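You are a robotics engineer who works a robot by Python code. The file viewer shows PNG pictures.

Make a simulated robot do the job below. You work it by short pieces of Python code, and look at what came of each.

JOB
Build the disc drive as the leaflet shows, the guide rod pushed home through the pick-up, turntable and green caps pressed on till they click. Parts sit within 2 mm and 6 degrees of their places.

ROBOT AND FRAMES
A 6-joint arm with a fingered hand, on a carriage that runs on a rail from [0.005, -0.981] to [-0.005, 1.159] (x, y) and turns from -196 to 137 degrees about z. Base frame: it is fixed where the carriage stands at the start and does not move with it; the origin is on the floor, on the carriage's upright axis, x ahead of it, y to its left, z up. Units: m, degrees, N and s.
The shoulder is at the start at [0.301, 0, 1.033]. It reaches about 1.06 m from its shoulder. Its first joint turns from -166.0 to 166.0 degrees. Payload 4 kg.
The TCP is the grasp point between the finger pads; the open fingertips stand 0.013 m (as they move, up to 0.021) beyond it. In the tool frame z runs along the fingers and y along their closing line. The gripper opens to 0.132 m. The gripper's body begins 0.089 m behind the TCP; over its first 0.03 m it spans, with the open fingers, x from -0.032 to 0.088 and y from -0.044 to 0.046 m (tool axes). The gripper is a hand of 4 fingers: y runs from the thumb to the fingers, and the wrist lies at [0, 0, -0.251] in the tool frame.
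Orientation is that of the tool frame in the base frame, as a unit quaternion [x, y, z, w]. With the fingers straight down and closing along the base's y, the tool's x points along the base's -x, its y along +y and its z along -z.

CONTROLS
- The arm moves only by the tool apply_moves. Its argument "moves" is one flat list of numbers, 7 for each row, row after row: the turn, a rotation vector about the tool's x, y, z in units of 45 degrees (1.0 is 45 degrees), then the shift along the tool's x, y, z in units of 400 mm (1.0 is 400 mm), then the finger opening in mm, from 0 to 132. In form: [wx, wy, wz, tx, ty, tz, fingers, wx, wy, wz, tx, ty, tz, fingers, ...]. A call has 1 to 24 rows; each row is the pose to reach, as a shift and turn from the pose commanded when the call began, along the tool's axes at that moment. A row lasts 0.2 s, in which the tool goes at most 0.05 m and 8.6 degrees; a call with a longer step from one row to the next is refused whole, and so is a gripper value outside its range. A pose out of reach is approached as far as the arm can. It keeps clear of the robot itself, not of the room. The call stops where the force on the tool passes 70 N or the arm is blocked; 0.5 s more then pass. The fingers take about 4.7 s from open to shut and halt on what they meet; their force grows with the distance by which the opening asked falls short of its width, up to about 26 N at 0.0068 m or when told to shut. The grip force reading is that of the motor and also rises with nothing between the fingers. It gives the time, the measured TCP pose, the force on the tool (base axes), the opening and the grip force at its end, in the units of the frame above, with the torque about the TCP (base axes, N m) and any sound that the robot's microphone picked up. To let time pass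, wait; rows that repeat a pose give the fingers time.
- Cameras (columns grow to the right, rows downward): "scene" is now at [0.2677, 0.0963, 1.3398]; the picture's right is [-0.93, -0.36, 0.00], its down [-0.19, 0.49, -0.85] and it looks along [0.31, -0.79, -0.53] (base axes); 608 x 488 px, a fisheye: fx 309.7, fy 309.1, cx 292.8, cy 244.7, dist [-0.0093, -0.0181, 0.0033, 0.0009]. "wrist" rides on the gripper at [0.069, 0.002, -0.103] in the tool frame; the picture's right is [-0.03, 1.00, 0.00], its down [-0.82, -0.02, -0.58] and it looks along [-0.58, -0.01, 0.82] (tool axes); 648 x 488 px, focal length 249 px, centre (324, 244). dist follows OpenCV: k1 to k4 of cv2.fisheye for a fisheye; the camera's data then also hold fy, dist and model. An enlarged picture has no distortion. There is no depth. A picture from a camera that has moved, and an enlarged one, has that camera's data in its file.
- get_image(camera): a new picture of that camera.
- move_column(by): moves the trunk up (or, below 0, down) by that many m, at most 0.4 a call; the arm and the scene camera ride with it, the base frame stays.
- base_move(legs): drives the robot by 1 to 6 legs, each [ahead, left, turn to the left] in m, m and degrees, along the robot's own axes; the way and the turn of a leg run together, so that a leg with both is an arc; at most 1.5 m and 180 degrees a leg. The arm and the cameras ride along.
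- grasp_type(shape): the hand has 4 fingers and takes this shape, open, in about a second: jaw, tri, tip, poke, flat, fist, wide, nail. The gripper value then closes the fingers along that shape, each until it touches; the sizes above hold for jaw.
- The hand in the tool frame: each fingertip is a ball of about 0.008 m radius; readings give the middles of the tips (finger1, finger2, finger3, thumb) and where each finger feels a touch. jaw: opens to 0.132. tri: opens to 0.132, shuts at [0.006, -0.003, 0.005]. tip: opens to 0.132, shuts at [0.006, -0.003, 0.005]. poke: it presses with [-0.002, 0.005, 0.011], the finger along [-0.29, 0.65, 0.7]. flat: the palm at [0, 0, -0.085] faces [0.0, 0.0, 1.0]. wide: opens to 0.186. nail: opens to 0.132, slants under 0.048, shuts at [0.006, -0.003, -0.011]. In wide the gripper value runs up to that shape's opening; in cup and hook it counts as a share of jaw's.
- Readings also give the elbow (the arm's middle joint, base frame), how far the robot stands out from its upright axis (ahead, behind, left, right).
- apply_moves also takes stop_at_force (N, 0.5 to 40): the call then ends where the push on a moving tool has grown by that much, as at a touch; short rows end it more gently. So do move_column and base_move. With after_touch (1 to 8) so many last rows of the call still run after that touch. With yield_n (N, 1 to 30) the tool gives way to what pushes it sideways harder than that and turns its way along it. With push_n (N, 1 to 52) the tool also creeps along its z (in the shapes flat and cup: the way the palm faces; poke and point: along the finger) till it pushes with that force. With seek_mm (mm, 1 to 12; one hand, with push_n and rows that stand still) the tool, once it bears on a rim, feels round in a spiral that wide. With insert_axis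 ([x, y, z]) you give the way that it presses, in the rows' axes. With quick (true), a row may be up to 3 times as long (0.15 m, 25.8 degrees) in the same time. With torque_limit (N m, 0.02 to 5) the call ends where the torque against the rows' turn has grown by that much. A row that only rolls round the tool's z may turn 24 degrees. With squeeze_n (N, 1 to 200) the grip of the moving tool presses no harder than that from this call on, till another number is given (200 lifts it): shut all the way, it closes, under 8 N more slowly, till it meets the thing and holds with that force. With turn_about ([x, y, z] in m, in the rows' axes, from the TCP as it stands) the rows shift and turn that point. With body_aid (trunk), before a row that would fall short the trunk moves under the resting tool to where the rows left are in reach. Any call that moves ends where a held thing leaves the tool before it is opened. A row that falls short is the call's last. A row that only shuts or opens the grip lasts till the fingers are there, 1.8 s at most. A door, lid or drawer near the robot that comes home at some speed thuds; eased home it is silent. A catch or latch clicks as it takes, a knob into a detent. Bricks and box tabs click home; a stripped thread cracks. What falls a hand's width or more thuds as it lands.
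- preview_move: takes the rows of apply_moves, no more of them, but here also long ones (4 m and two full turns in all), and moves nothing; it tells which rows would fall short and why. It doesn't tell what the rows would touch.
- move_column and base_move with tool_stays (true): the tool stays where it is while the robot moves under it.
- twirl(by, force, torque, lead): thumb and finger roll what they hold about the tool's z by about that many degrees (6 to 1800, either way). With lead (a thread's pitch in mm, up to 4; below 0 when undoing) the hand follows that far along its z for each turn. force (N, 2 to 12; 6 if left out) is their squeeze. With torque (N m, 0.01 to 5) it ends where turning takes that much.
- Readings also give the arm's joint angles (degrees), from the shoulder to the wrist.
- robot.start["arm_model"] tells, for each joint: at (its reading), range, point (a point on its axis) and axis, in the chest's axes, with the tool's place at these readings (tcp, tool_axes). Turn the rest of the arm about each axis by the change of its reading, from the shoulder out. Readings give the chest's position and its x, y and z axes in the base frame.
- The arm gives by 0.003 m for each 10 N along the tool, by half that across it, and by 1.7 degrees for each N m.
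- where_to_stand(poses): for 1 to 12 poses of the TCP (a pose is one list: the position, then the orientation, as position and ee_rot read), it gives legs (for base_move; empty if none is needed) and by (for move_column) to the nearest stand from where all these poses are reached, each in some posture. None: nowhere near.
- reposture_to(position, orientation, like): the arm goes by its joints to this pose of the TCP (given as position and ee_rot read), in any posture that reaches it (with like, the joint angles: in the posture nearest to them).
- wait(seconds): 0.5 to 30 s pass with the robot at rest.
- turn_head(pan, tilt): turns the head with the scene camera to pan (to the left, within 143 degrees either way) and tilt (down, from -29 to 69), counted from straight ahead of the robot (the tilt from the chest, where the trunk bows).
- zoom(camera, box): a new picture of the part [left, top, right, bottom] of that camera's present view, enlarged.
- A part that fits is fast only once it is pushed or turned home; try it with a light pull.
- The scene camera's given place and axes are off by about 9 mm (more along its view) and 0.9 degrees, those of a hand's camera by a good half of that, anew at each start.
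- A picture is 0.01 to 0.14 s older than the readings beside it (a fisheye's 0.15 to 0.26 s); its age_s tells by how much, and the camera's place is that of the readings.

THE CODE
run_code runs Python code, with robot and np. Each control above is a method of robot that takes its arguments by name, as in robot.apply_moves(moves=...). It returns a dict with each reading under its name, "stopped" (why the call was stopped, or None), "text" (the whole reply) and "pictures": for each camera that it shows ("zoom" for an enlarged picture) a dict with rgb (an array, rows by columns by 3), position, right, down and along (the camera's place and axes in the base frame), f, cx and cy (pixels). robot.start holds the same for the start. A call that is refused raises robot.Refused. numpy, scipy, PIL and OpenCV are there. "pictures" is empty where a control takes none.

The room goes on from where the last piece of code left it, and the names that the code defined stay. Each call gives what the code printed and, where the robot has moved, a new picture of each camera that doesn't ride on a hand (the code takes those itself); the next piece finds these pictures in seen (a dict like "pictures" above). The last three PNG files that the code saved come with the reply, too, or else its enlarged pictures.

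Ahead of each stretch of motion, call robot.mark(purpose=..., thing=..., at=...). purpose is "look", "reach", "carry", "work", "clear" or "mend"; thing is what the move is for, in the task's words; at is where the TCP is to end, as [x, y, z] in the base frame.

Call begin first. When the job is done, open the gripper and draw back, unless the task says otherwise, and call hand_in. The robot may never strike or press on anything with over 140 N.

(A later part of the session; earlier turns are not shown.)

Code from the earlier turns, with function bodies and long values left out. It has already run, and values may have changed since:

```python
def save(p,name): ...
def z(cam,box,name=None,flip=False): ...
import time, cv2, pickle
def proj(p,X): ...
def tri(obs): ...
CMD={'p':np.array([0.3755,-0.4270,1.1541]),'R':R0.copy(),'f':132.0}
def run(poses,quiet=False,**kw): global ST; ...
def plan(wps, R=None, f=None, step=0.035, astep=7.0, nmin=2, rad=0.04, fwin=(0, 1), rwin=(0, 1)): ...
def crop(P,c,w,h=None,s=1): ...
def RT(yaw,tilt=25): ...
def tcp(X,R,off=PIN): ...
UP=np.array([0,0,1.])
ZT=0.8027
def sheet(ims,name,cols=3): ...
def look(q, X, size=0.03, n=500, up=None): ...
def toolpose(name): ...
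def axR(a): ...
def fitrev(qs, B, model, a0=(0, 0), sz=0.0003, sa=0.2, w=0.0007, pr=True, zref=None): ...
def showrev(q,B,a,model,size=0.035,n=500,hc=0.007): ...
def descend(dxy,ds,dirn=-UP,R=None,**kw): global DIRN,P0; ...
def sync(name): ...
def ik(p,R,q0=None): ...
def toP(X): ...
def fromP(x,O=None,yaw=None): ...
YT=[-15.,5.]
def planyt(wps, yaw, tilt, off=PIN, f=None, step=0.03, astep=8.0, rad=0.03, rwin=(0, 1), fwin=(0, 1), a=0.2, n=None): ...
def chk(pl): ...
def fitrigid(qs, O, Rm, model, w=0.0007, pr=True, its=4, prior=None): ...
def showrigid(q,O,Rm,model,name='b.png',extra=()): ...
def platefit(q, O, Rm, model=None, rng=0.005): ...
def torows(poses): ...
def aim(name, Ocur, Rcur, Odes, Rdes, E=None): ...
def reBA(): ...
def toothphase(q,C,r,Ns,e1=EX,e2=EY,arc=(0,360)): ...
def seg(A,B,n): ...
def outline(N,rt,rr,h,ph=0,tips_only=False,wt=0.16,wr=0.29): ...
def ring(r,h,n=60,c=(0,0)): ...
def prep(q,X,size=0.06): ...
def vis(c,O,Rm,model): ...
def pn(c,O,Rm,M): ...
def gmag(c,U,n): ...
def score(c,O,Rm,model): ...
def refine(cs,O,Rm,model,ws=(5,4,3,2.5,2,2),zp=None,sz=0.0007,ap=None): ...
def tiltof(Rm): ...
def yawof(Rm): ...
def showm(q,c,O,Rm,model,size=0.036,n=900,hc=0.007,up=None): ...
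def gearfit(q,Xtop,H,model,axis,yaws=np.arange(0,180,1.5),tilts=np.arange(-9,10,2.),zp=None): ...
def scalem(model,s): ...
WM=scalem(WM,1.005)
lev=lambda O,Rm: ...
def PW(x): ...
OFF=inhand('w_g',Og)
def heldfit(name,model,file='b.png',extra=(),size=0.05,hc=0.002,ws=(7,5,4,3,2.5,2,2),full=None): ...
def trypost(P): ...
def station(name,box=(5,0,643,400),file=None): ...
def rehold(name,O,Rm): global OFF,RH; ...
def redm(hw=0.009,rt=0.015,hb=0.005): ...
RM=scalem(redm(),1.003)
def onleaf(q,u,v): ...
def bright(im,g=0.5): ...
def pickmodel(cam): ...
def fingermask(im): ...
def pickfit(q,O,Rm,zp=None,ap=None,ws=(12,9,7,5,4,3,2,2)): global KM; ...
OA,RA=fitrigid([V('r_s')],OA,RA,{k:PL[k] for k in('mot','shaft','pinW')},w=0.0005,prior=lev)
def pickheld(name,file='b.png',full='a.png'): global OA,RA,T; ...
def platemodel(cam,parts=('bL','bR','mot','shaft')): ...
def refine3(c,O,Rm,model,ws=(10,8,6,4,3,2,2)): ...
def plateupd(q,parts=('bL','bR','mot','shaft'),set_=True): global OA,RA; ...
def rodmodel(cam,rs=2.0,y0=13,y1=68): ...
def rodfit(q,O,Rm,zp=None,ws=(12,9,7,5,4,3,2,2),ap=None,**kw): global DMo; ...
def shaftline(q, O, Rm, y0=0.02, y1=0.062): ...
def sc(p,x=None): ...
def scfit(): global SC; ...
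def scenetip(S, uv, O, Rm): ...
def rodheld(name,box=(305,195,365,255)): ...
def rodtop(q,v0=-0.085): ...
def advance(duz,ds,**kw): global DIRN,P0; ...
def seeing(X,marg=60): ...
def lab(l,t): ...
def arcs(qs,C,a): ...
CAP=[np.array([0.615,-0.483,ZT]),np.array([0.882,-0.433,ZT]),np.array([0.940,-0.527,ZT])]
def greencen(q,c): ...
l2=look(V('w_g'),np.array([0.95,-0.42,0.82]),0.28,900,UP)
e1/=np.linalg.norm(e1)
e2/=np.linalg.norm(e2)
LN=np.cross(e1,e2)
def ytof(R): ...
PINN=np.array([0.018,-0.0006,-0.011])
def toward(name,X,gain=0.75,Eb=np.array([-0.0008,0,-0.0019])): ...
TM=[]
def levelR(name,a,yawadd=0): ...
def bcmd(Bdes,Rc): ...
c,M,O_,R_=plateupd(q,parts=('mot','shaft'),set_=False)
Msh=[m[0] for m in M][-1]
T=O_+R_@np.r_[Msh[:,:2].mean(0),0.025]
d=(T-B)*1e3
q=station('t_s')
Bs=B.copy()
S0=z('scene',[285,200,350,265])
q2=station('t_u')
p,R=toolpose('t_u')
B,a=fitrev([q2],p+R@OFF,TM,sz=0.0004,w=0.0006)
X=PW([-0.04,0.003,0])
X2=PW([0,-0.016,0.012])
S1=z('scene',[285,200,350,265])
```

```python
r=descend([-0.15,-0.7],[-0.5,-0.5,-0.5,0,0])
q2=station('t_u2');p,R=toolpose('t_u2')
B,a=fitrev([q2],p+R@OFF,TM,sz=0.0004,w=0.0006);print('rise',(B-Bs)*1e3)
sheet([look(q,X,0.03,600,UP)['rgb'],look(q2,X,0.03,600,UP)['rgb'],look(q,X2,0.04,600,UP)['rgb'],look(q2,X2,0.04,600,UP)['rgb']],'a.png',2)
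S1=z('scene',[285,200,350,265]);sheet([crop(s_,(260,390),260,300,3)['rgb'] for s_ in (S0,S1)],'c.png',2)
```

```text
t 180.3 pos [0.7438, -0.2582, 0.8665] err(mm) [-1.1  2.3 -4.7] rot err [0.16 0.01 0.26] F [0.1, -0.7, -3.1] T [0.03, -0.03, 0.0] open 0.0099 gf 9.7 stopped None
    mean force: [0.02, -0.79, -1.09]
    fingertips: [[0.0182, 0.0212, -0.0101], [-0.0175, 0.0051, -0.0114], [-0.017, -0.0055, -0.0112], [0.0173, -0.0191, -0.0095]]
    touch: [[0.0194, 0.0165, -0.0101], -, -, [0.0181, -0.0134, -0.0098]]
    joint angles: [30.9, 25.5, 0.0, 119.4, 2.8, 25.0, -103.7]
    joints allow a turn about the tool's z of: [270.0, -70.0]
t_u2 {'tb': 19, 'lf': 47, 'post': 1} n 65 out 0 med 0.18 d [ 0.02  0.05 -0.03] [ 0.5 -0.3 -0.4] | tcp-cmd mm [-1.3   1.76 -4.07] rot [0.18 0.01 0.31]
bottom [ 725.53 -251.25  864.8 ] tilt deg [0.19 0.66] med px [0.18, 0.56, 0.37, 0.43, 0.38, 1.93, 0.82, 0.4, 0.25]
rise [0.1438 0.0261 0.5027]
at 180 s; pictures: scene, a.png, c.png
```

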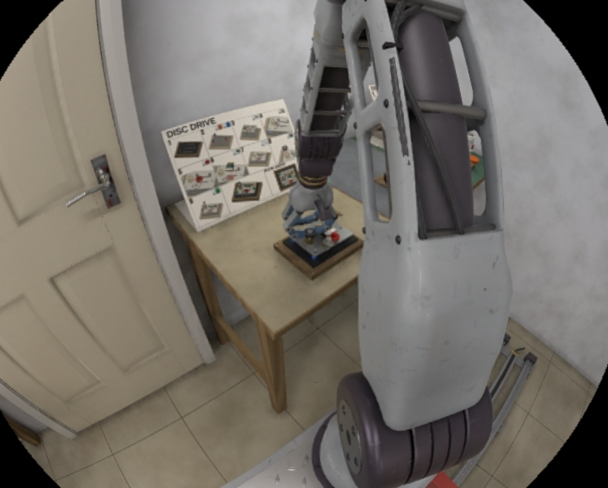

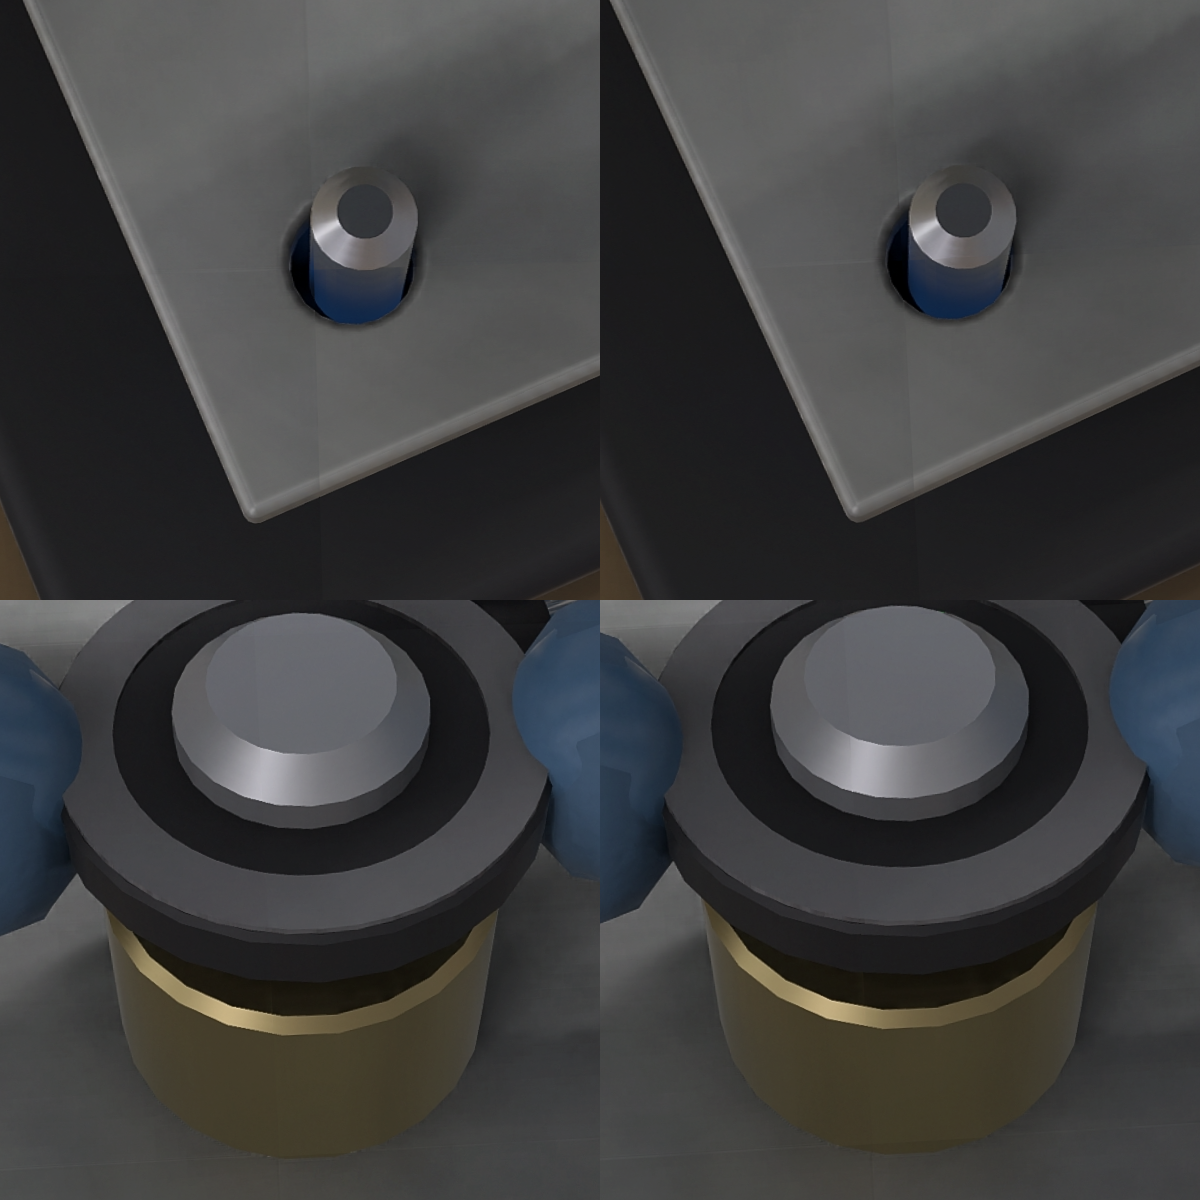

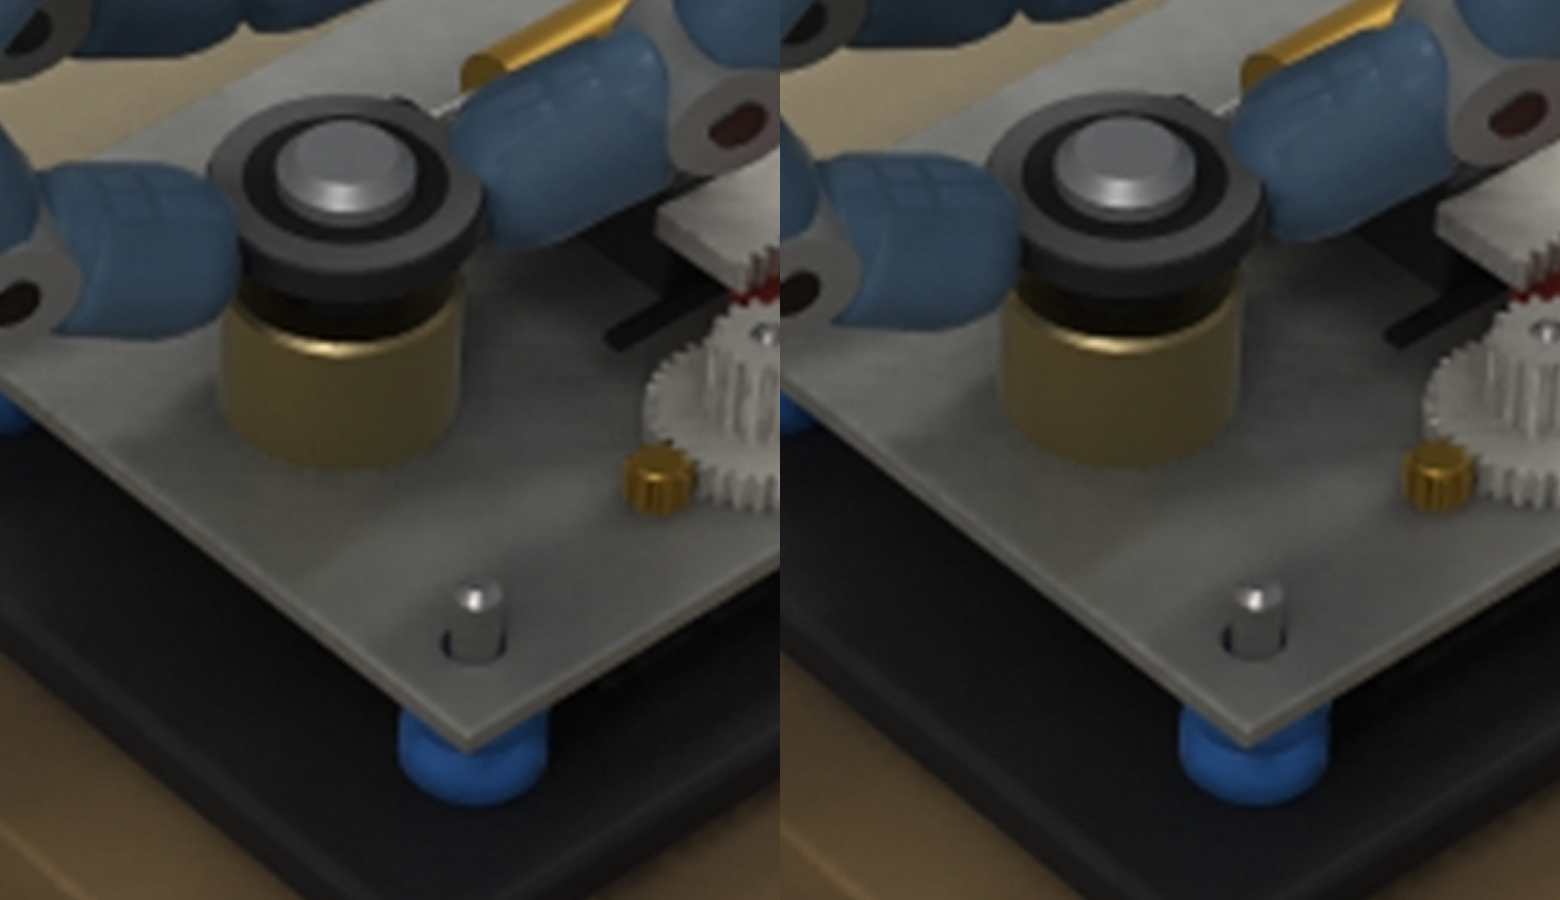

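```python
Sx=crop(S1,(304,304),608,608,2);save(Sx,'c.png')
save(cv2.resize(q2['rgb'],None,fx=0.4,fy=0.4,interpolation=cv2.INTER_AREA),'a.png')
for Mx in (WM,RM):
    print([(round(float(np.hypot(m[0][:,0],m[0][:,1]).max())*1e3,1),round(float(m[0][:,2].mean())*1e3,1)) for m in Mx])
```

```text
[(1.9, 14.1), (6.0, 14.1), (12.6, 4.0), (12.6, 0.0), (12.6, 0.0)]
[(1.9, 18.1), (6.0, 18.1), (15.0, 9.0), (15.0, 5.0), (15.0, 5.0), (6.0, 9.0)]
at 180 s; pictures: c.png, a.png
```

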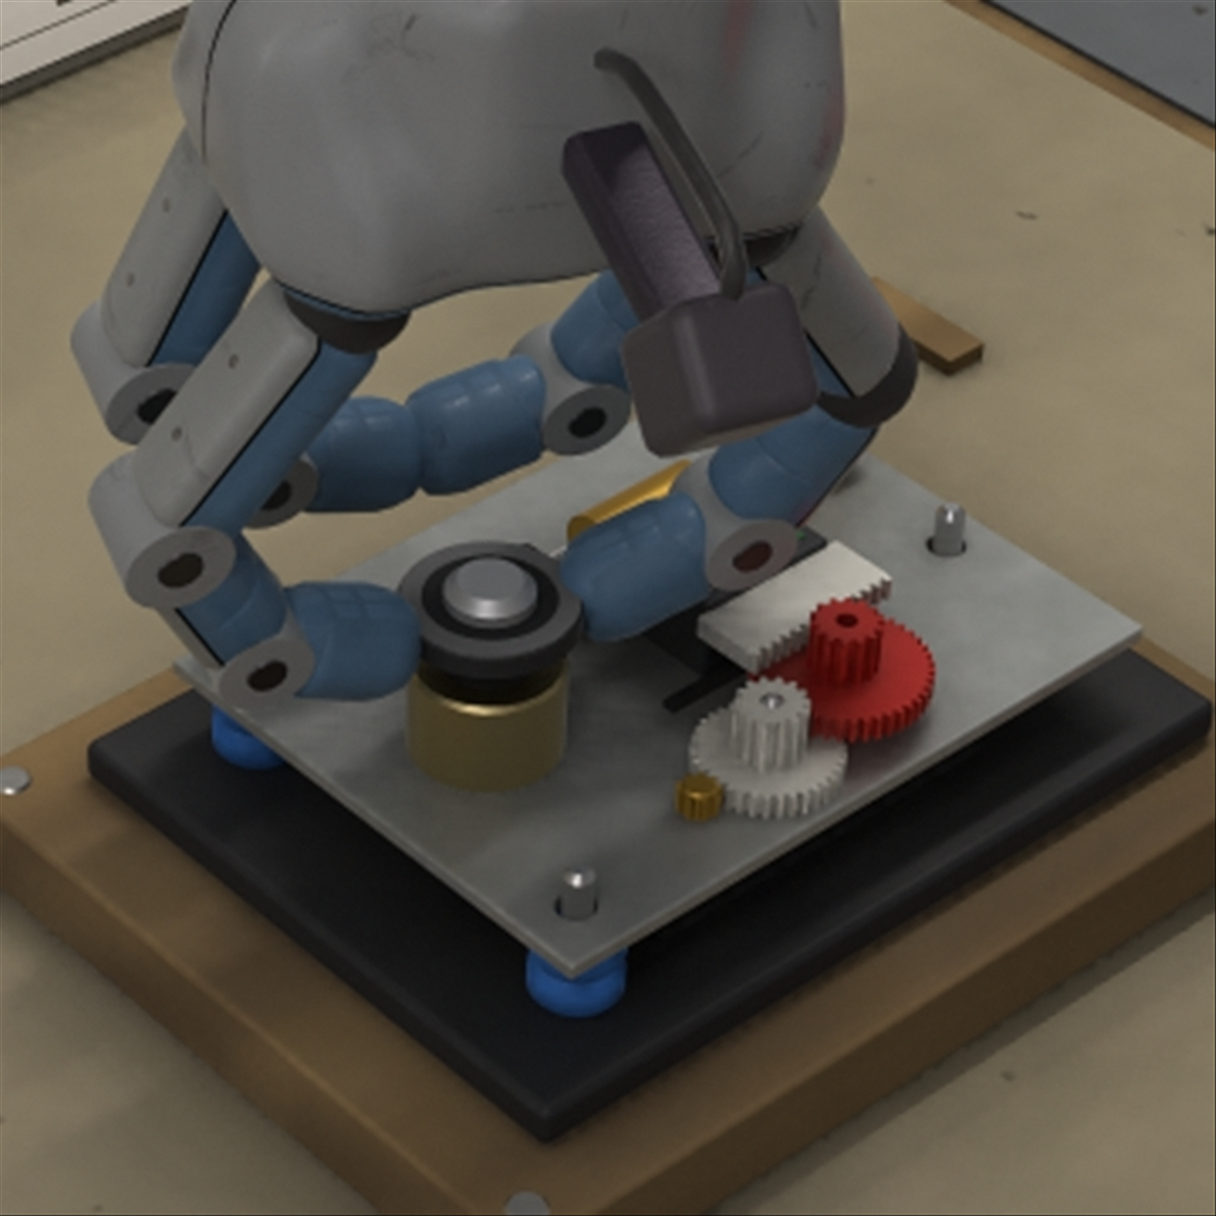

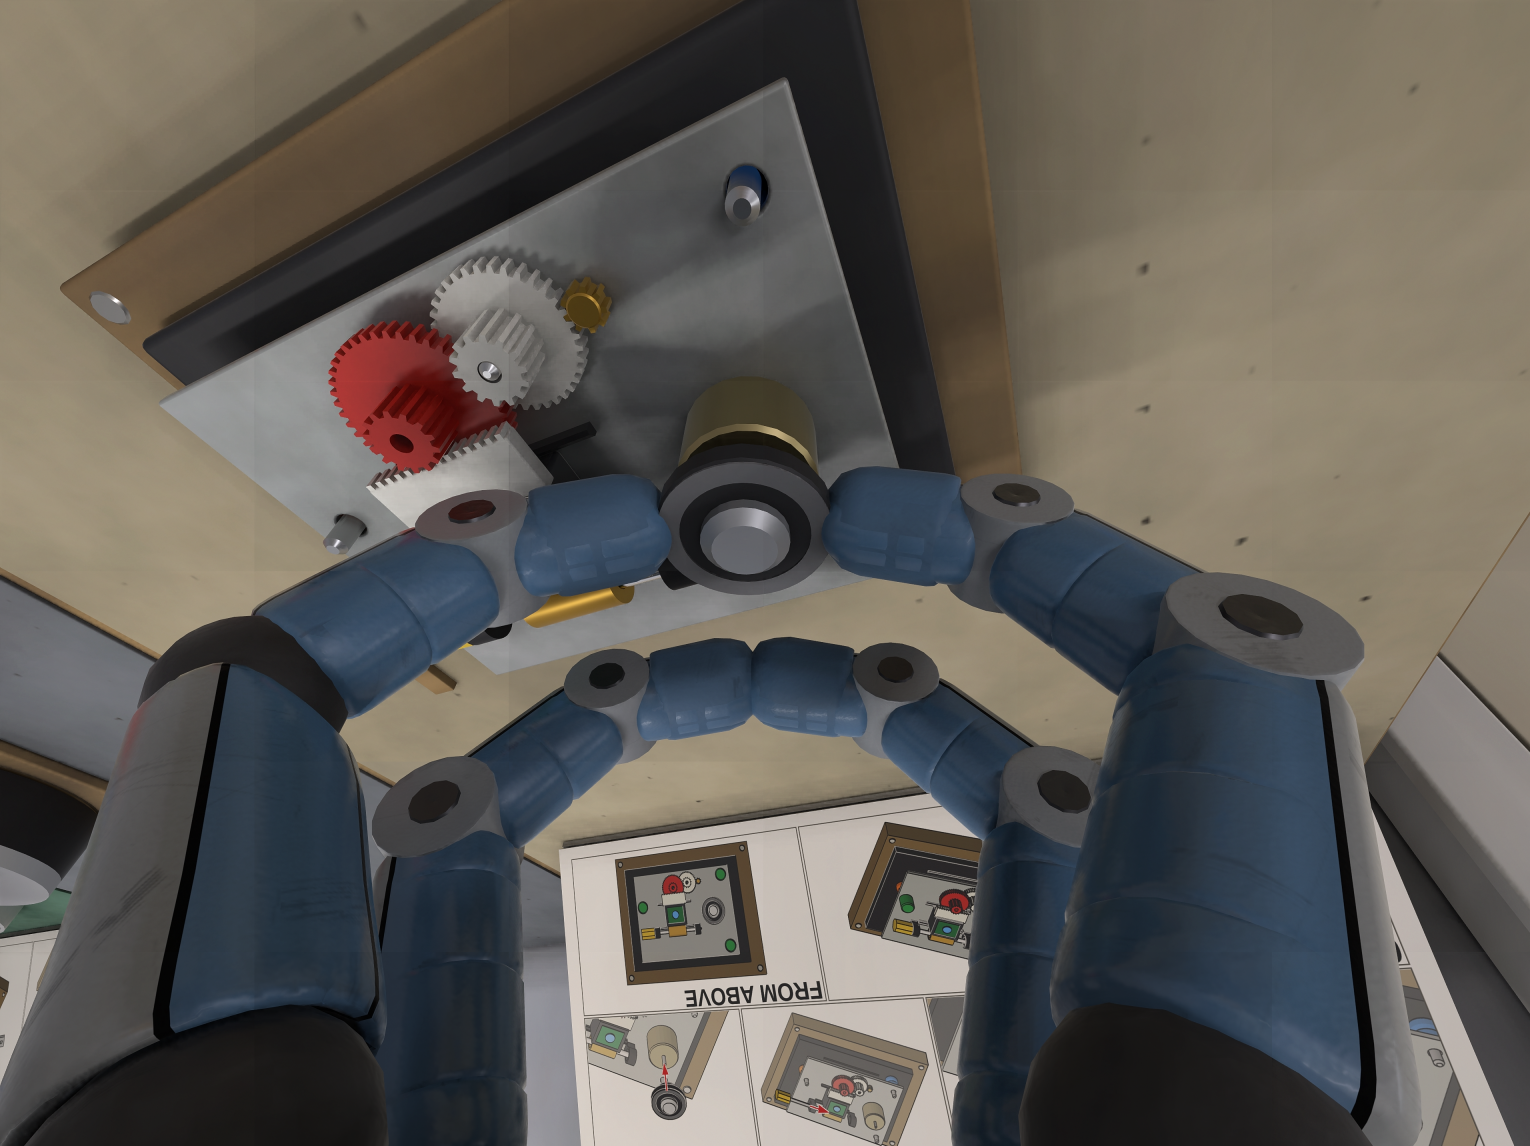

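```python
s=sc(Sx);du=proj(s,B+UP*0.016)-np.array([490,586]);print(du)
p,R=toolpose('t_u2')
for nm,w_,s_ in [('thumb dist',(472,511),(752,556)),('f1 dist',(1017,494),(267,677)),('f1 prox',(1261,615),(180,571)),('f3 dist',(606,675),(587,423)),('f2 prox',(1065,790),(157,406))]:
    X_,e=tri([(q2,w_[0]/0.4,w_[1]/0.4),(s,*(np.array(s_)+du))]);print(nm,(R.T@(X_-p)*1e3).round(1),np.round(e[0]*1e3,2))
# obstacles as points in plate mm
def cyl(c,r,h0,h1):
    P=[]
    for h in np.arange(h0,h1+0.01,max((h1-h0)/6,0.5)): P+=[(c[0]+r*np.cos(t),c[1]+r*np.sin(t),h) for t in np.linspace(0,6.283,48)]
    for rr in np.arange(0,r,2): P+=[(c[0]+rr*np.cos(t),c[1]+rr*np.sin(t),h1) for t in np.linspace(0,6.283,36)]
    return np.array(P)
def box(u0,u1,v0,v1,h0,h1): return np.array([(u,v,h) for u in np.linspace(u0,u1,14) for v in np.linspace(v0,v1,14) for h in np.linspace(h0,h1,6)])
def ycyl(u,h,r,v0,v1): return np.array([(u+r*np.cos(t),v,h+r*np.sin(t)) for t in np.linspace(0,6.283,32) for v in np.linspace(v0,v1,12)])
OB={'tt':cyl((0,-15.3),15,25,29.4),'tt2':cyl((0,-15.3),7.5,29,33),'mot':cyl((0,-15.3),13,0,17),'brass':cyl((-34.5,-30),4.2,0,5),'wg':cyl((-34.5,-45.6),12.6,0,4),'wp':cyl((-34.5,-45.6),6,4,14.1),'rg':cyl((-30.5,-65.4),15,5,9),'rp':cyl((-30.5,-65.4),6,9,18.1),'pk':box(-12,12,-81,-53,2,16.5),'rack':box(-25,-12,-83,-51,10.5,14.6),'sl':ycyl(18,9.5,5.9,-79,-55),'bL':ycyl(18,9.5,5.9,-42.4,-35.4),'bR':ycyl(18,9.5,5.9,-97.4,-90.4),'hd':ycyl(18,9.5,6.5,-115.6,-97.6)}
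def fmodel(w):
    # capsules (a,b,ra,rb) in tool mm
    C=[]
    for x,ww in ((18,w),(-18,w),(-18,6)):
        for sg in (1,-1):
            a=np.array([x,sg*ww,-11.8]);b=np.array([x,sg*(ww+21),-19]);c=np.array([x,sg*(ww+46),-41]);d=np.array([x,sg*35,-95])
            C+=[(a,b,8,8.5),(b,c,8.5,10),(c,d,10.5,11)]
    return C
def clear(post,yaw,tilt,w,h=7.8):
    R=RT(yaw,tilt);o=np.r_[post,h]-R@(PINN*1e3);res={}
    for n,P in OB.items():
        L=(P-o)@R;m=1e9
        for a,b,ra,rb in fmodel(w):
            L2=L.copy();dx=L[:,0]-a[0];L2[:,0]=a[0]+np.sign(dx)*np.maximum(np.abs(dx)-2.5,0)
            t=np.clip((L2-a)@(b-a)/((b-a)@(b-a)),0,1);m=min(m,(np.linalg.norm(L2-a-t[:,None]*(b-a),axis=1)-ra-(rb-ra)*t).min())
        res[n]=m
    k=sorted(res,key=res.get)[:2];return ' '.join('%s %.1f'%(i,res[i]) for i in k)
for nm,post,ys in (('FL',(39,0),range(30,-50,-10)),('NL',(-39,0),list(range(50,20,-10))+list(range(-60,-250,-10))),('R',(-12,-111),list(range(50,20,-10))+list(range(-100,-170,-5)))):
    for y in ys: print(nm,y,'|',' | '.join(clear(post,y,t,w) for t,w in ((5,12.7),(5,16),(20,12.7),(20,16))))
```

```text
[ 1.5929 -6.2833]
thumb dist [ 28.1 -38.3 -22.6] 0.47
f1 dist [ 26.6  41.6 -19.8] 0.33
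f1 prox [ 26.9  57.  -49.6] 0.43
f3 dist [-15.5 -29.4 -11.8] 0.38
f2 prox [-10.3  47.9 -44.6] 0.53
FL 30 | mot 18.5 bL 19.8 | mot 19.2 bL 19.8 | mot 18.5 bL 18.5 | bL 18.9 mot 19.2
FL 20 | bL 15.2 mot 19.9 | bL 15.3 mot 20.9 | bL 13.5 sl 18.6 | bL 13.9 sl 18.5
FL 10 | bL 10.1 sl 16.6 | bL 10.0 sl 15.7 | bL 8.0 sl 12.0 | bL 8.3 sl 11.4
FL 0 | bL 4.6 sl 11.1 | bL 4.4 sl 9.7 | bL 2.2 sl 7.0 | bL 2.2 sl 5.7
FL -10 | bL -0.4 sl 7.8 | bL -1.3 sl 5.9 | bL -2.9 sl 5.6 | bL -3.6 sl 3.6
FL -20 | bL -3.6 tt 6.8 | bL -5.5 pk 5.2 | bL -4.9 tt 4.0 | bL -6.9 pk 3.7
FL -30 | bL -3.4 tt 0.2 | bL -5.5 tt 1.5 | tt -2.9 bL -2.9 | bL -5.0 tt -1.1
FL -40 | tt -6.7 mot -4.9 | tt -5.4 mot -4.8 | tt -9.2 mot -7.7 | tt -7.8 mot -7.4
NL 50 | tt -9.2 mot -8.4 | tt -9.0 mot -8.4 | tt -8.3 mot -6.4 | tt -8.5 mot -7.3
NL 40 | tt -9.2 mot -7.1 | tt -9.2 mot -7.7 | tt2 -8.8 tt -8.6 | tt2 -8.8 tt -8.6
NL 30 | tt -9.1 tt2 -8.8 | tt -9.0 tt2 -8.8 | tt2 -8.9 tt -8.6 | tt2 -8.9 tt -8.5
NL -60 | tt -9.0 mot -8.3 | tt -9.0 mot -8.3 | tt2 -8.7 tt -8.6 | tt2 -8.7 tt -8.6
NL -70 | tt -9.1 mot -8.3 | tt -9.0 mot -8.3 | tt2 -8.8 tt -8.6 | tt2 -8.8 tt -8.5
NL -80 | tt -9.1 mot -8.2 | tt -9.1 mot -8.2 | tt2 -8.9 tt -8.6 | tt2 -8.8 tt -8.6
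NL -90 | tt -8.8 mot -7.4 | mot -8.0 tt -7.7 | tt -8.6 tt2 -5.4 | tt -8.6 mot -5.6
NL -100 | tt -9.4 mot -8.6 | tt -9.3 mot -8.5 | tt -9.2 mot -8.5 | tt -9.1 mot -8.6
NL -110 | tt -9.4 tt2 -9.4 | tt -9.4 mot -8.6 | tt -9.4 mot -8.5 | tt -9.4 mot -8.5
NL -120 | tt -9.3 tt2 -8.7 | tt -9.3 mot -8.6 | tt -9.5 tt2 -8.7 | tt -9.3 mot -8.5
NL -130 | tt -9.4 mot -8.3 | tt -9.2 mot -8.5 | tt -8.9 mot -8.4 | tt -9.4 mot -8.5
NL -140 | tt -6.3 mot -4.9 | tt -4.8 mot -4.7 | tt -9.0 mot -7.7 | mot -7.1 tt -7.1
NL -150 | tt 0.7 brass 1.2 | brass 0.3 wp 1.1 | tt -2.3 mot -1.1 | tt -0.5 mot -0.1
NL -160 | wp -1.1 brass -0.3 | wp -2.6 brass -1.3 | brass 0.3 wp 0.9 | brass -0.7 wp -0.6
NL -170 | wp -3.5 brass -0.7 | wp -5.6 brass -1.7 | wp -2.9 brass -1.2 | wp -4.9 brass -2.2
NL -180 | wp -4.0 brass -0.9 | wp -6.0 brass -1.9 | wp -4.9 brass -1.8 | wp -7.0 brass -2.8
NL -190 | wp -2.0 brass -0.1 | wp -3.4 brass -1.0 | wp -4.4 brass -1.3 | wp -5.7 brass -2.1
NL -200 | brass 2.2 wp 3.0 | brass 1.6 wp 2.4 | wp -0.1 brass 0.8 | wp -0.4 brass 0.5
NL -210 | brass 5.3 wg 7.3 | brass 5.0 wg 6.8 | brass 4.2 wg 5.4 | brass 4.1 wg 5.0
NL -220 | brass 8.6 wg 11.5 | brass 8.4 wg 11.1 | brass 7.7 wg 9.7 | brass 7.9 wg 9.6
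NL -230 | brass 11.4 mot 12.8 | brass 11.4 mot 13.0 | brass 11.0 mot 11.7 | brass 11.2 mot 12.2
NL -240 | mot 8.4 tt 8.5 | mot 8.6 tt 9.8 | tt 6.0 mot 6.9 | mot 7.4 tt 7.7
R 50 | pk -8.3 bR -8.2 | pk -8.3 bR -8.2 | pk -4.4 bR -3.4 | pk -4.5 hd -3.8
R 40 | pk -8.2 hd -8.2 | pk -8.3 hd -8.2 | pk -4.4 hd -3.8 | pk -4.4 hd -3.3
R 30 | pk -8.3 hd -8.0 | pk -8.2 hd -8.0 | rack -5.7 hd -3.9 | rack -6.0 pk -4.5
R -100 | hd -8.2 bR 6.6 | hd -8.2 bR 6.7 | hd -8.4 bR 5.7 | hd -8.3 bR 6.1
R -105 | hd -8.0 bR 8.5 | hd -7.8 bR 8.6 | hd -8.1 bR 7.7 | hd -8.0 bR 8.2
R -110 | hd -7.2 bR 10.2 | hd -7.0 bR 10.4 | hd -8.0 rg 8.8 | hd -7.9 rg 8.9
R -115 | hd -5.2 rg 8.3 | hd -5.1 rg 8.1 | hd -6.2 rg 6.1 | hd -5.8 rg 6.0
R -120 | hd -3.2 rg 5.8 | hd -3.1 rg 5.3 | hd -4.1 rg 3.5 | hd -3.7 rg 3.1
R -125 | hd -1.2 rg 3.4 | hd -1.1 rg 2.7 | hd -2.1 rg 1.3 | hd -1.7 rg 0.6
R -130 | hd 0.7 rg 1.4 | rg 0.5 hd 0.8 | rg -0.6 hd -0.2 | rg -1.5 hd 0.3
R -135 | rack -0.9 rg -0.2 | rg -1.2 rack -0.7 | rack -2.4 rp -2.1 | rg -2.8 rp -2.5
R -140 | rack -3.5 rg -1.2 | rack -3.3 rg -2.1 | rack -5.1 rp -4.4 | rp -5.5 rack -4.6
R -145 | rack -6.1 rp -3.0 | rack -5.9 rp -4.6 | rack -7.8 rp -5.6 | rack -7.3 rp -7.2
R -150 | rack -8.3 rp -4.1 | rack -8.2 rp -6.1 | rack -8.3 rp -5.6 | rack -8.2 rp -7.6
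R -155 | rack -8.4 rp -4.2 | rack -8.4 rp -6.2 | rack -8.4 rp -4.5 | rack -8.4 rp -6.6
R -160 | rack -8.4 rp -3.8 | rack -8.4 rp -5.9 | rack -8.4 rp -3.3 | rack -8.4 rp -5.4
R -165 | rack -8.3 pk -3.7 | rack -8.4 rp -5.2 | rack -8.4 pk -5.3 | rack -8.4 pk -4.6
at 180 s; pictures: none, as the robot has not moved
```

```python
Xc,e=tri([(q2,559/0.4,849/0.4),(l2,511,440)]);print(Xc,e)
LF=np.array([Xc-e1*a_-e2*b_+LN*c_ for a_ in np.arange(0,0.12,0.003) for b_ in np.arange(0,0.2,0.003) for c_ in (0,0.004)])*1e3
def cleargen(P,X,yaw,tilt,w):
    R=RT(yaw,tilt);o=X*1e3-R@(PINN*1e3);L=(P-o)@R;m=1e9
    for a,b,ra,rb in fmodel(w):
        L2=L.copy();dx=L[:,0]-a[0];L2[:,0]=a[0]+np.sign(dx)*np.maximum(np.abs(dx)-2.5,0)
        t=np.clip((L2-a)@(b-a)/((b-a)@(b-a)),0,1);m=min(m,(np.linalg.norm(L2-a-t[:,None]*(b-a),axis=1)-ra-(rb-ra)*t).min())
    return round(m,1)
for yaw in (15,5,-5,-15,-30,-45,-70,-90):
    for t in (18,25):
        X_=CAP[2]+UP*0.0085;R=RT(yaw,t);qq,e=ik(tcp(X_,R,PINN),R,None);print(yaw,t,cleargen(LF,X_,yaw,t,19),np.round(qq,1),e)
for t in (18,25):
    R=RT(15,t);qq,e=ik(tcp(PW([0.039,0,0.008]),R,PINN),R,None);print(t,qq,clear((39,0),15,t,16,8.5))
```

```text
[ 0.9815 -0.4922  0.8092] [np.float64(7.048094955661471e-05), np.float64(7.048094955671275e-05)]
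15 18 10.1 [  42.9   79.3   -0.    20.8   16.1   70.8 -152. ] 0.0
15 25 13.7 [  44.6   73.     0.    35.4   24.7   60.7 -159.8] 0.0
5 18 7.7 [  42.5   74.9    0.    30.1   14.8   63.4 -142.7] 0.0
5 25 11.6 [  44.    69.7    0.    42.6   23.5   53.2 -150.8] 0.0
-5 18 3.9 [  41.9   72.5   -0.    35.2   12.6   58.4 -132.2] 0.0
-5 25 8.1 [  43.2   67.3   -0.    47.6   21.    46.9 -140.1] 0.0
-15 18 1.2 [  41.3   70.9    0.    38.6    9.7   54.7 -120.8] 0.0
-15 25 5.1 [  42.2   65.7    0.    51.1   16.8   41.9 -127.7] 0.0
-30 18 -3.6 [  40.3   69.7   -0.    41.2    4.    51.5 -102.3] 0.0
-30 25 1.0 [  40.6   64.3   -0.    54.     7.4   37.3 -105.6] 0.0
-45 18 -2.5 [ 39.2  69.6  -0.   41.4  -2.3  51.1 -83. ] 0.0
-45 25 -3.3 [ 38.9  64.2  -0.   54.3  -4.3  36.7 -81.1] 0.0
-70 18 -5.6 [ 37.4  71.9   0.   36.4 -11.4  56.9 -52.4] 0.0
-70 25 -8.6 [ 36.3  66.7   0.   49.  -19.4  44.8 -44.8] 0.0
-90 18 12.5 [ 36.4  77.6  -0.   24.4 -15.6  67.9 -31.8] 0.0
-90 25 7.4 [ 34.8  71.7  -0.   38.1 -24.3  57.7 -23.9] 0.0
18 [  31.5   29.2    0.   118.1   33.8   23.8 -166.6] bL 11.4 sl 15.8
25 [  34.1   28.5   -0.   121.6   56.6   22.5 -190.7] bL 10.7 sl 13.6
at 180 s; pictures: none, as the robot has not moved
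```

```python
for X_,yaw,t in [(CAP[1]+UP*0.0085,-5,5),(PW([0.039,0,0.008]),14,5),(PW([0.039,0,0.04]),14,5),(CAP[0]+UP*0.0085,-75,3),(PW([-0.012,-0.111,0.008]),-131,3),(CAP[2]+UP*0.0085,-90,20),(CAP[2]+UP*0.05,-90,20),(PW([-0.039,0,0.008]),-215,20)]:
    R=RT(yaw,t);qq,e=ik(tcp(X_,R,PINN),R,None);print(X_,yaw,t,np.round(qq,1),e)
YT[:]=ytof(CMD['R']);print(YT)
```

```text
[ 0.8848 -0.4345  0.8125] -5 5 [  36.8   59.1    0.    62.6    3.2   54.1 -123.6] 0.0
[ 0.7644 -0.2352  0.8551] 14 5 [  27.2   32.    -0.   110.9    6.    33.5 -136. ] 0.0
[ 0.7644 -0.2352  0.8871] 14 5 [  27.2   28.9   -0.   110.     5.4   37.4 -135.3] 0.0
[ 0.6205 -0.4822  0.8125] -75 3 [ 56.6  42.4  -0.   98.4  -1.6  36.4 -70.4] 0.0
[ 0.7134 -0.3462  0.8551] -131 3 [ 40.7  34.1  -0.  106.7  -4.7  39.3   4. ] 0.0
[ 0.9433 -0.5304  0.8125] -90 20 [ 35.9  75.3   0.   29.6 -17.9  64.2 -29.6] 0.0
[ 0.9433 -0.5304  0.854 ] -90 20 [ 35.9  73.1   0.   28.  -17.4  67.9 -30.9] 0.0
[ 0.6864 -0.2351  0.8551] -215 20 [  32.    32.9   -0.   111.2    1.2   56.  -267.9] 0.0
[np.float64(-20.003178259312396), np.float64(10.35202354440625)]
at 180 s; pictures: none, as the robot has not moved
```

```python
robot.mark(purpose='clear',thing='turntable',at=(CMD['p']+UP*0.015).tolist())
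p0=CMD['p']-UP*0.0018;R_=CMD['R'].copy()
r=run([(p0+UP*0.0008,R_,0),(p0,R_,0),(p0,R_,37)])
pin0=CMD['p']+CMD['R']@PINN
EB=np.array([-0.0016,0.0003,-0.0024])
pl=planyt([pin0+UP*0.04,CAP[1]+UP*0.075+np.array([-0.025,0.028,0]),CAP[1]+UP*0.028-EB],-8,5,off=PINN,f=25,rwin=(0.15,0.95),fwin=(0.35,0.85),rad=0.02)
chk(pl)
robot.mark(purpose='reach',thing='green cap',at=tcp(CAP[1]+UP*0.008,RT(-8,5),PINN).tolist())
r=run(pl);YT[:]=[-8,5]
q=station('c1_h',file='a.png')
CM=[(0.007,0.011,(-75,75),0),(0.007,0.0,(-55,55),0),(0.006,0.012,(-80,80),0),(0.007,0.011,(100,260),0)]
B,a=fitrev([q],CAP[1],CM,sz=0.0001);p,R=toolpose('c1_h');print('pinch-B',(p+R@PINN-B)*1e3)
save(crop(z('scene',[290,195,360,265]),(304,304),608,608,2),'c.png')
```

```text
t 182.5 pos [0.7439, -0.2583, 0.8661] err(mm) [-1.   2.2 -3.3] rot err [ 0.27 -0.01  0.27] F [0.2, 0.5, -0.2] T [-0.01, -0.03, -0.01] open 0.0379 gf 0.0 stopped None
    fingertips: [[0.0177, 0.0278, -0.0111], [-0.018, 0.026, -0.0111], [-0.0187, -0.0259, -0.0104], [0.018, -0.0266, -0.0114]]
    joint angles: [30.8, 25.5, 0.0, 119.3, 2.7, 25.0, -103.5]
    joints allow a turn about the tool's z of: [270.0, -70.0]
rows 14 max step mm 27.79064777713543 deg 1.4667706900961421
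q end [  36.7   57.7    0.    61.8    2.9   56.1 -120.2    0. ] max dq [0.9 4.3 0.  7.2 0.3 3.6 2.1 0. ] min [  31.5   22.6    0.    61.8    2.9   26.1 -120.2    0. ] max [  36.7   57.7    0.   118.7    4.7   56.1 -105.2    0. ]
every row is in reach
fingertips at the last pose, as now bent (base frame): [[0.889, -0.405, 0.831], [0.924, -0.412, 0.834], [0.917, -0.463, 0.834], [0.881, -0.459, 0.831]]
t 185.7 pos [0.9046, -0.4346, 0.8206] err(mm) [-0.6  2.2 -4.5] rot err [-0.1   0.3   0.19] F [-0.7, -1.2, -0.3] T [0.02, 0.0, -0.02] open 0.0249 gf 0.1 stopped None
    fingertips: [[0.0175, 0.0208, -0.0111], [-0.0173, 0.0203, -0.0116], [-0.0183, -0.0201, -0.0106], [0.0182, -0.0219, -0.0116]]
    joint angles: [36.5, 57.5, 0.0, 62.9, 2.7, 55.4, -120.0]
    joints allow a turn about the tool's z of: [290.0, -50.0]
c1_h {'tb': 5, 'lf': 15, 'post': 0} n 20 out 1 med 0.40 d [0.02 0.01 0.08] [ 0.7 -0.9  1.3] | tcp-cmd mm [-2.12  2.32 -3.89] rot [-0.08  0.2   0.09]
bottom [ 884.86 -434.48  804.06] tilt deg [0.02 0.24] med px [0.21, 0.17, 0.28, 0.19]
pinch-B [-0.5311  2.0043 26.5615]
at 186 s; pictures: scene, a.png, c.png
```

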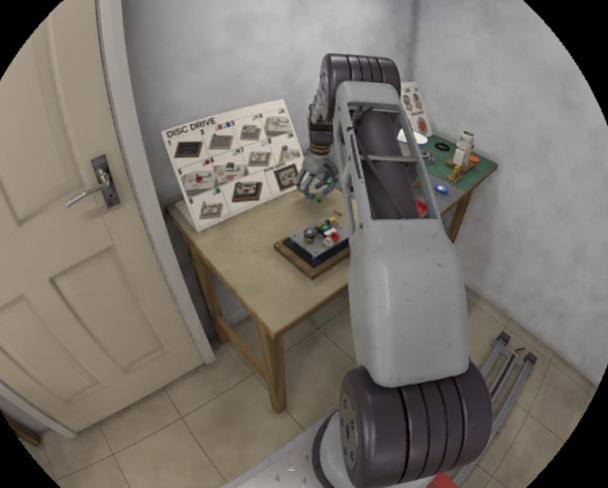

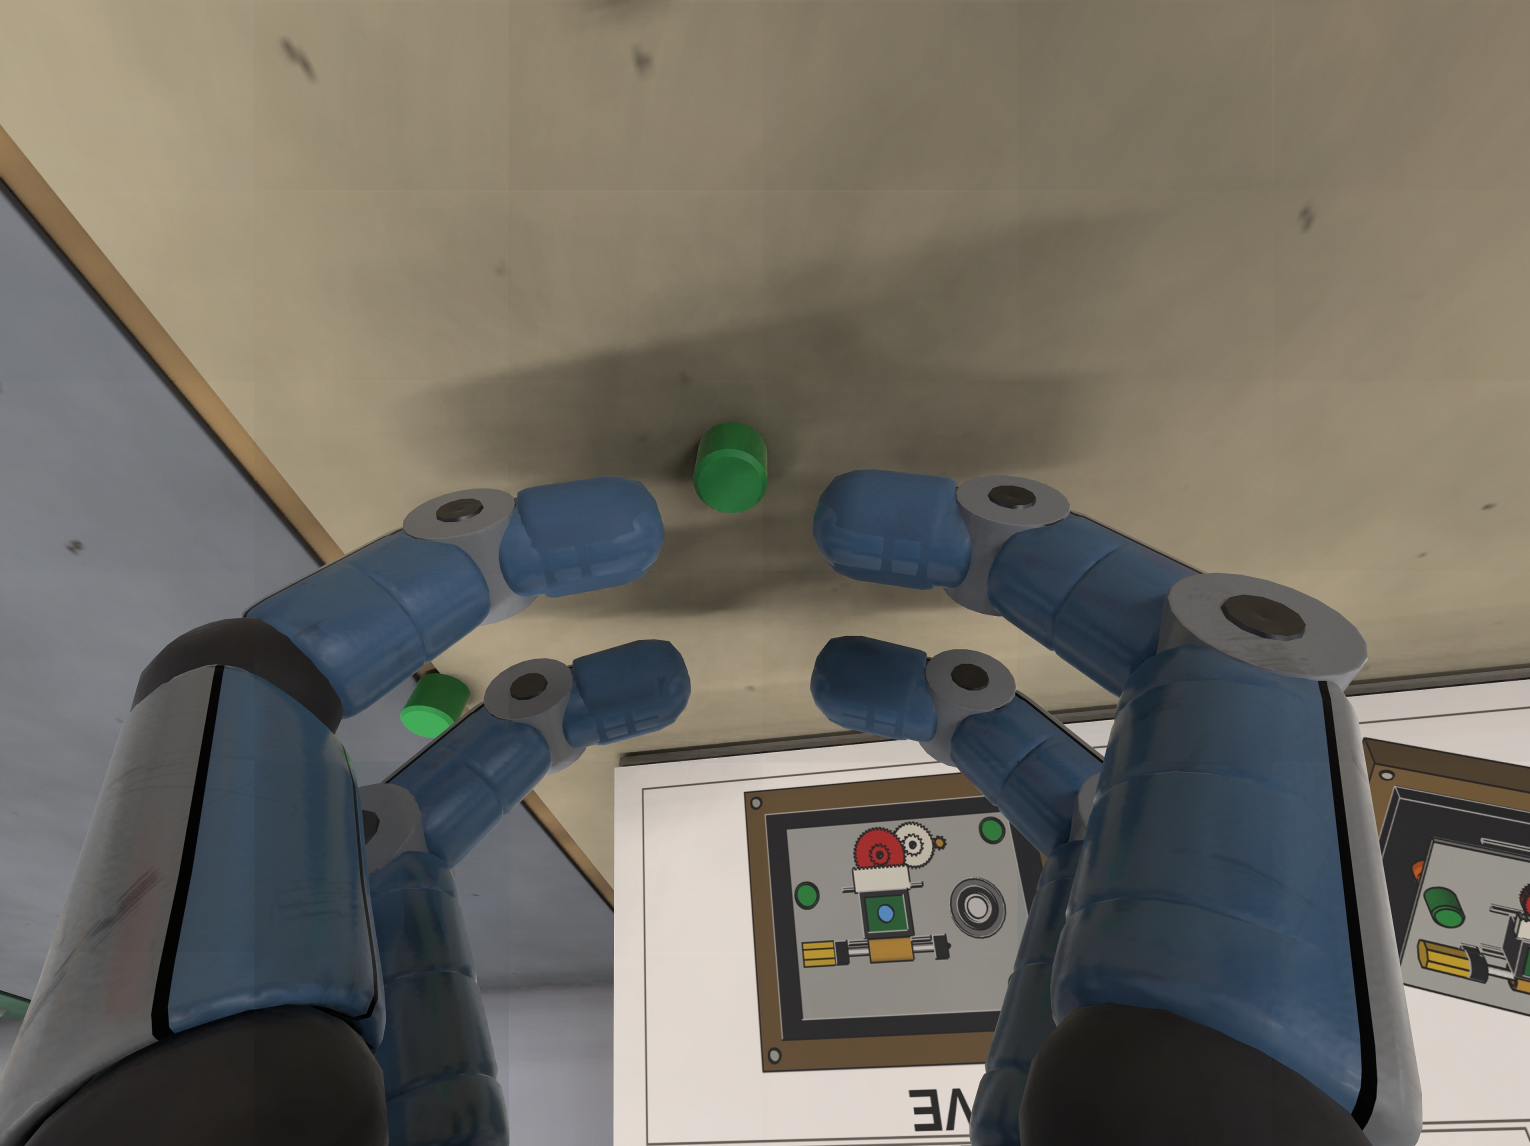

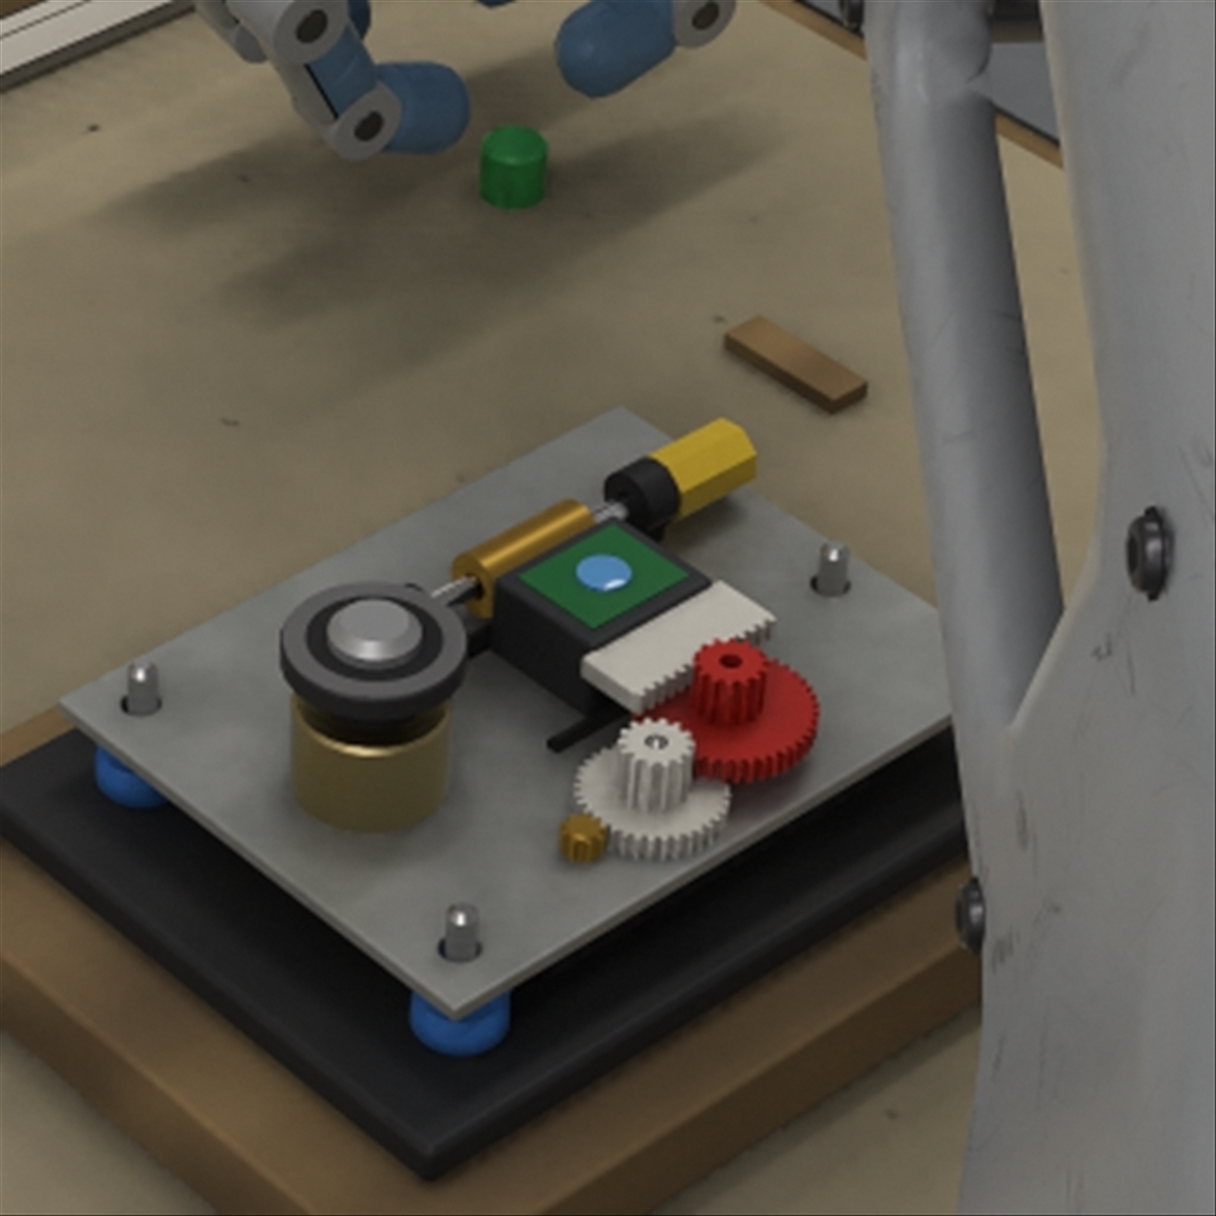

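```python
def grabcap(tag,Bc,hv,h=8.6):
    G=Bc+UP*h*1e-3
    p,R=toolpose(hv);d=G-(p+R@PINN);d[:2]*=0.9
    pl=plan([CMD['p']+d+UP*0.0005],f=20,step=0.007)
    r=run(pl,quiet=True)
    q=station(tag+'_g0');p,R=toolpose(tag+'_g0');B,a=fitrev([q],Bc,CM,sz=0.0001);e=(p+R@PINN-B)*1e3;print('pinch-B',e,'F',r['force'])
    d=np.array([0,0,h])-e
    if np.abs(d).max()>2.5: return None
    pg=CMD['p']+d*0.55e-3
    r=run([(pg,CMD['R'],16),(pg,CMD['R'],0)],squeeze_n=9)
    q=station(tag+'_g');p,R=toolpose(tag+'_g');B,a=fitrev([q],B,CMH,sz=0.0002,w=0.001);B,a=fitrev([q],B,CMH,a0=a,sz=0.0002,w=0.0005,zref=ZT);print('pinch-B',(p+R@PINN-B)*1e3)
    rehold(tag+'_g',B,axR(a));save(showrev(q,B,a,CMH,0.05,900),'a.png');return B,a
CMH=[(0.007,0.011,(-50,50),0),(0.007,0.0,(-50,50),0),(0.006,0.012,(-60,60),0),(0.007,0.011,(130,230),0)]
CAP[1]=B.copy();B,a=grabcap('c1',CAP[1],'c1_h')
```

```text
c1_g0 {'tb': 4, 'lf': 13, 'post': 0} n 17 out 0 med 0.52 d [ 0.04 -0.09  0.05] [ 0.5 -1.5 -0. ] | tcp-cmd mm [-1.98  1.24 -3.95] rot [-0.15  0.13  0.05]
bottom [ 884.77 -434.43  804.08] tilt deg [0.02 0.21] med px [0.22, 0.19, 0.34, 0.37]
pinch-B [ 0.1748 -0.9114  8.9984] F [0.4, -0.5, -0.2]
t 188.6 pos [0.9032, -0.4355, 0.8031] err(mm) [-2.4  2.6 -4.3] rot err [-0.1   0.07 -0.04] F [0.1, 0.4, 0.1] T [-0.02, 0.0, -0.02] open 0.0046 gf 8.8 stopped None
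    fingertips: [[0.0181, 0.0119, -0.0111], [-0.0173, 0.0062, -0.0119], [-0.0179, -0.0062, -0.0119], [0.0175, -0.0132, -0.0108]]
    touch: [[0.0194, 0.0056, -0.0104], -, -, [0.0177, -0.0069, -0.0096]]
    joint angles: [36.6, 58.9, 0.0, 62.8, 2.8, 54.0, -120.2]
    joints allow a turn about the tool's z of: [290.0, -50.0]
c1_g {'tb': 4, 'lf': 12, 'post': 0} n 16 out 1 med 0.78 d [-0.01  0.12  0.01] [0.  0.4 0. ] | tcp-cmd mm [-2.26  2.22 -3.26] rot [-0.18  0.28 -0.01]
bottom [ 884.76 -434.1   804.08] tilt deg [-1.26  0.96] med px [0.31, 0.23, 0.63, 2.41]
bottom [ 884.63 -434.08  804.36] tilt deg [-1.31  0.79] med px [0.17, 0.16, 0.46, 1.07]
pinch-B [-0.0366  0.2501  9.2361]
at 189 s; pictures: scene, a.png
```

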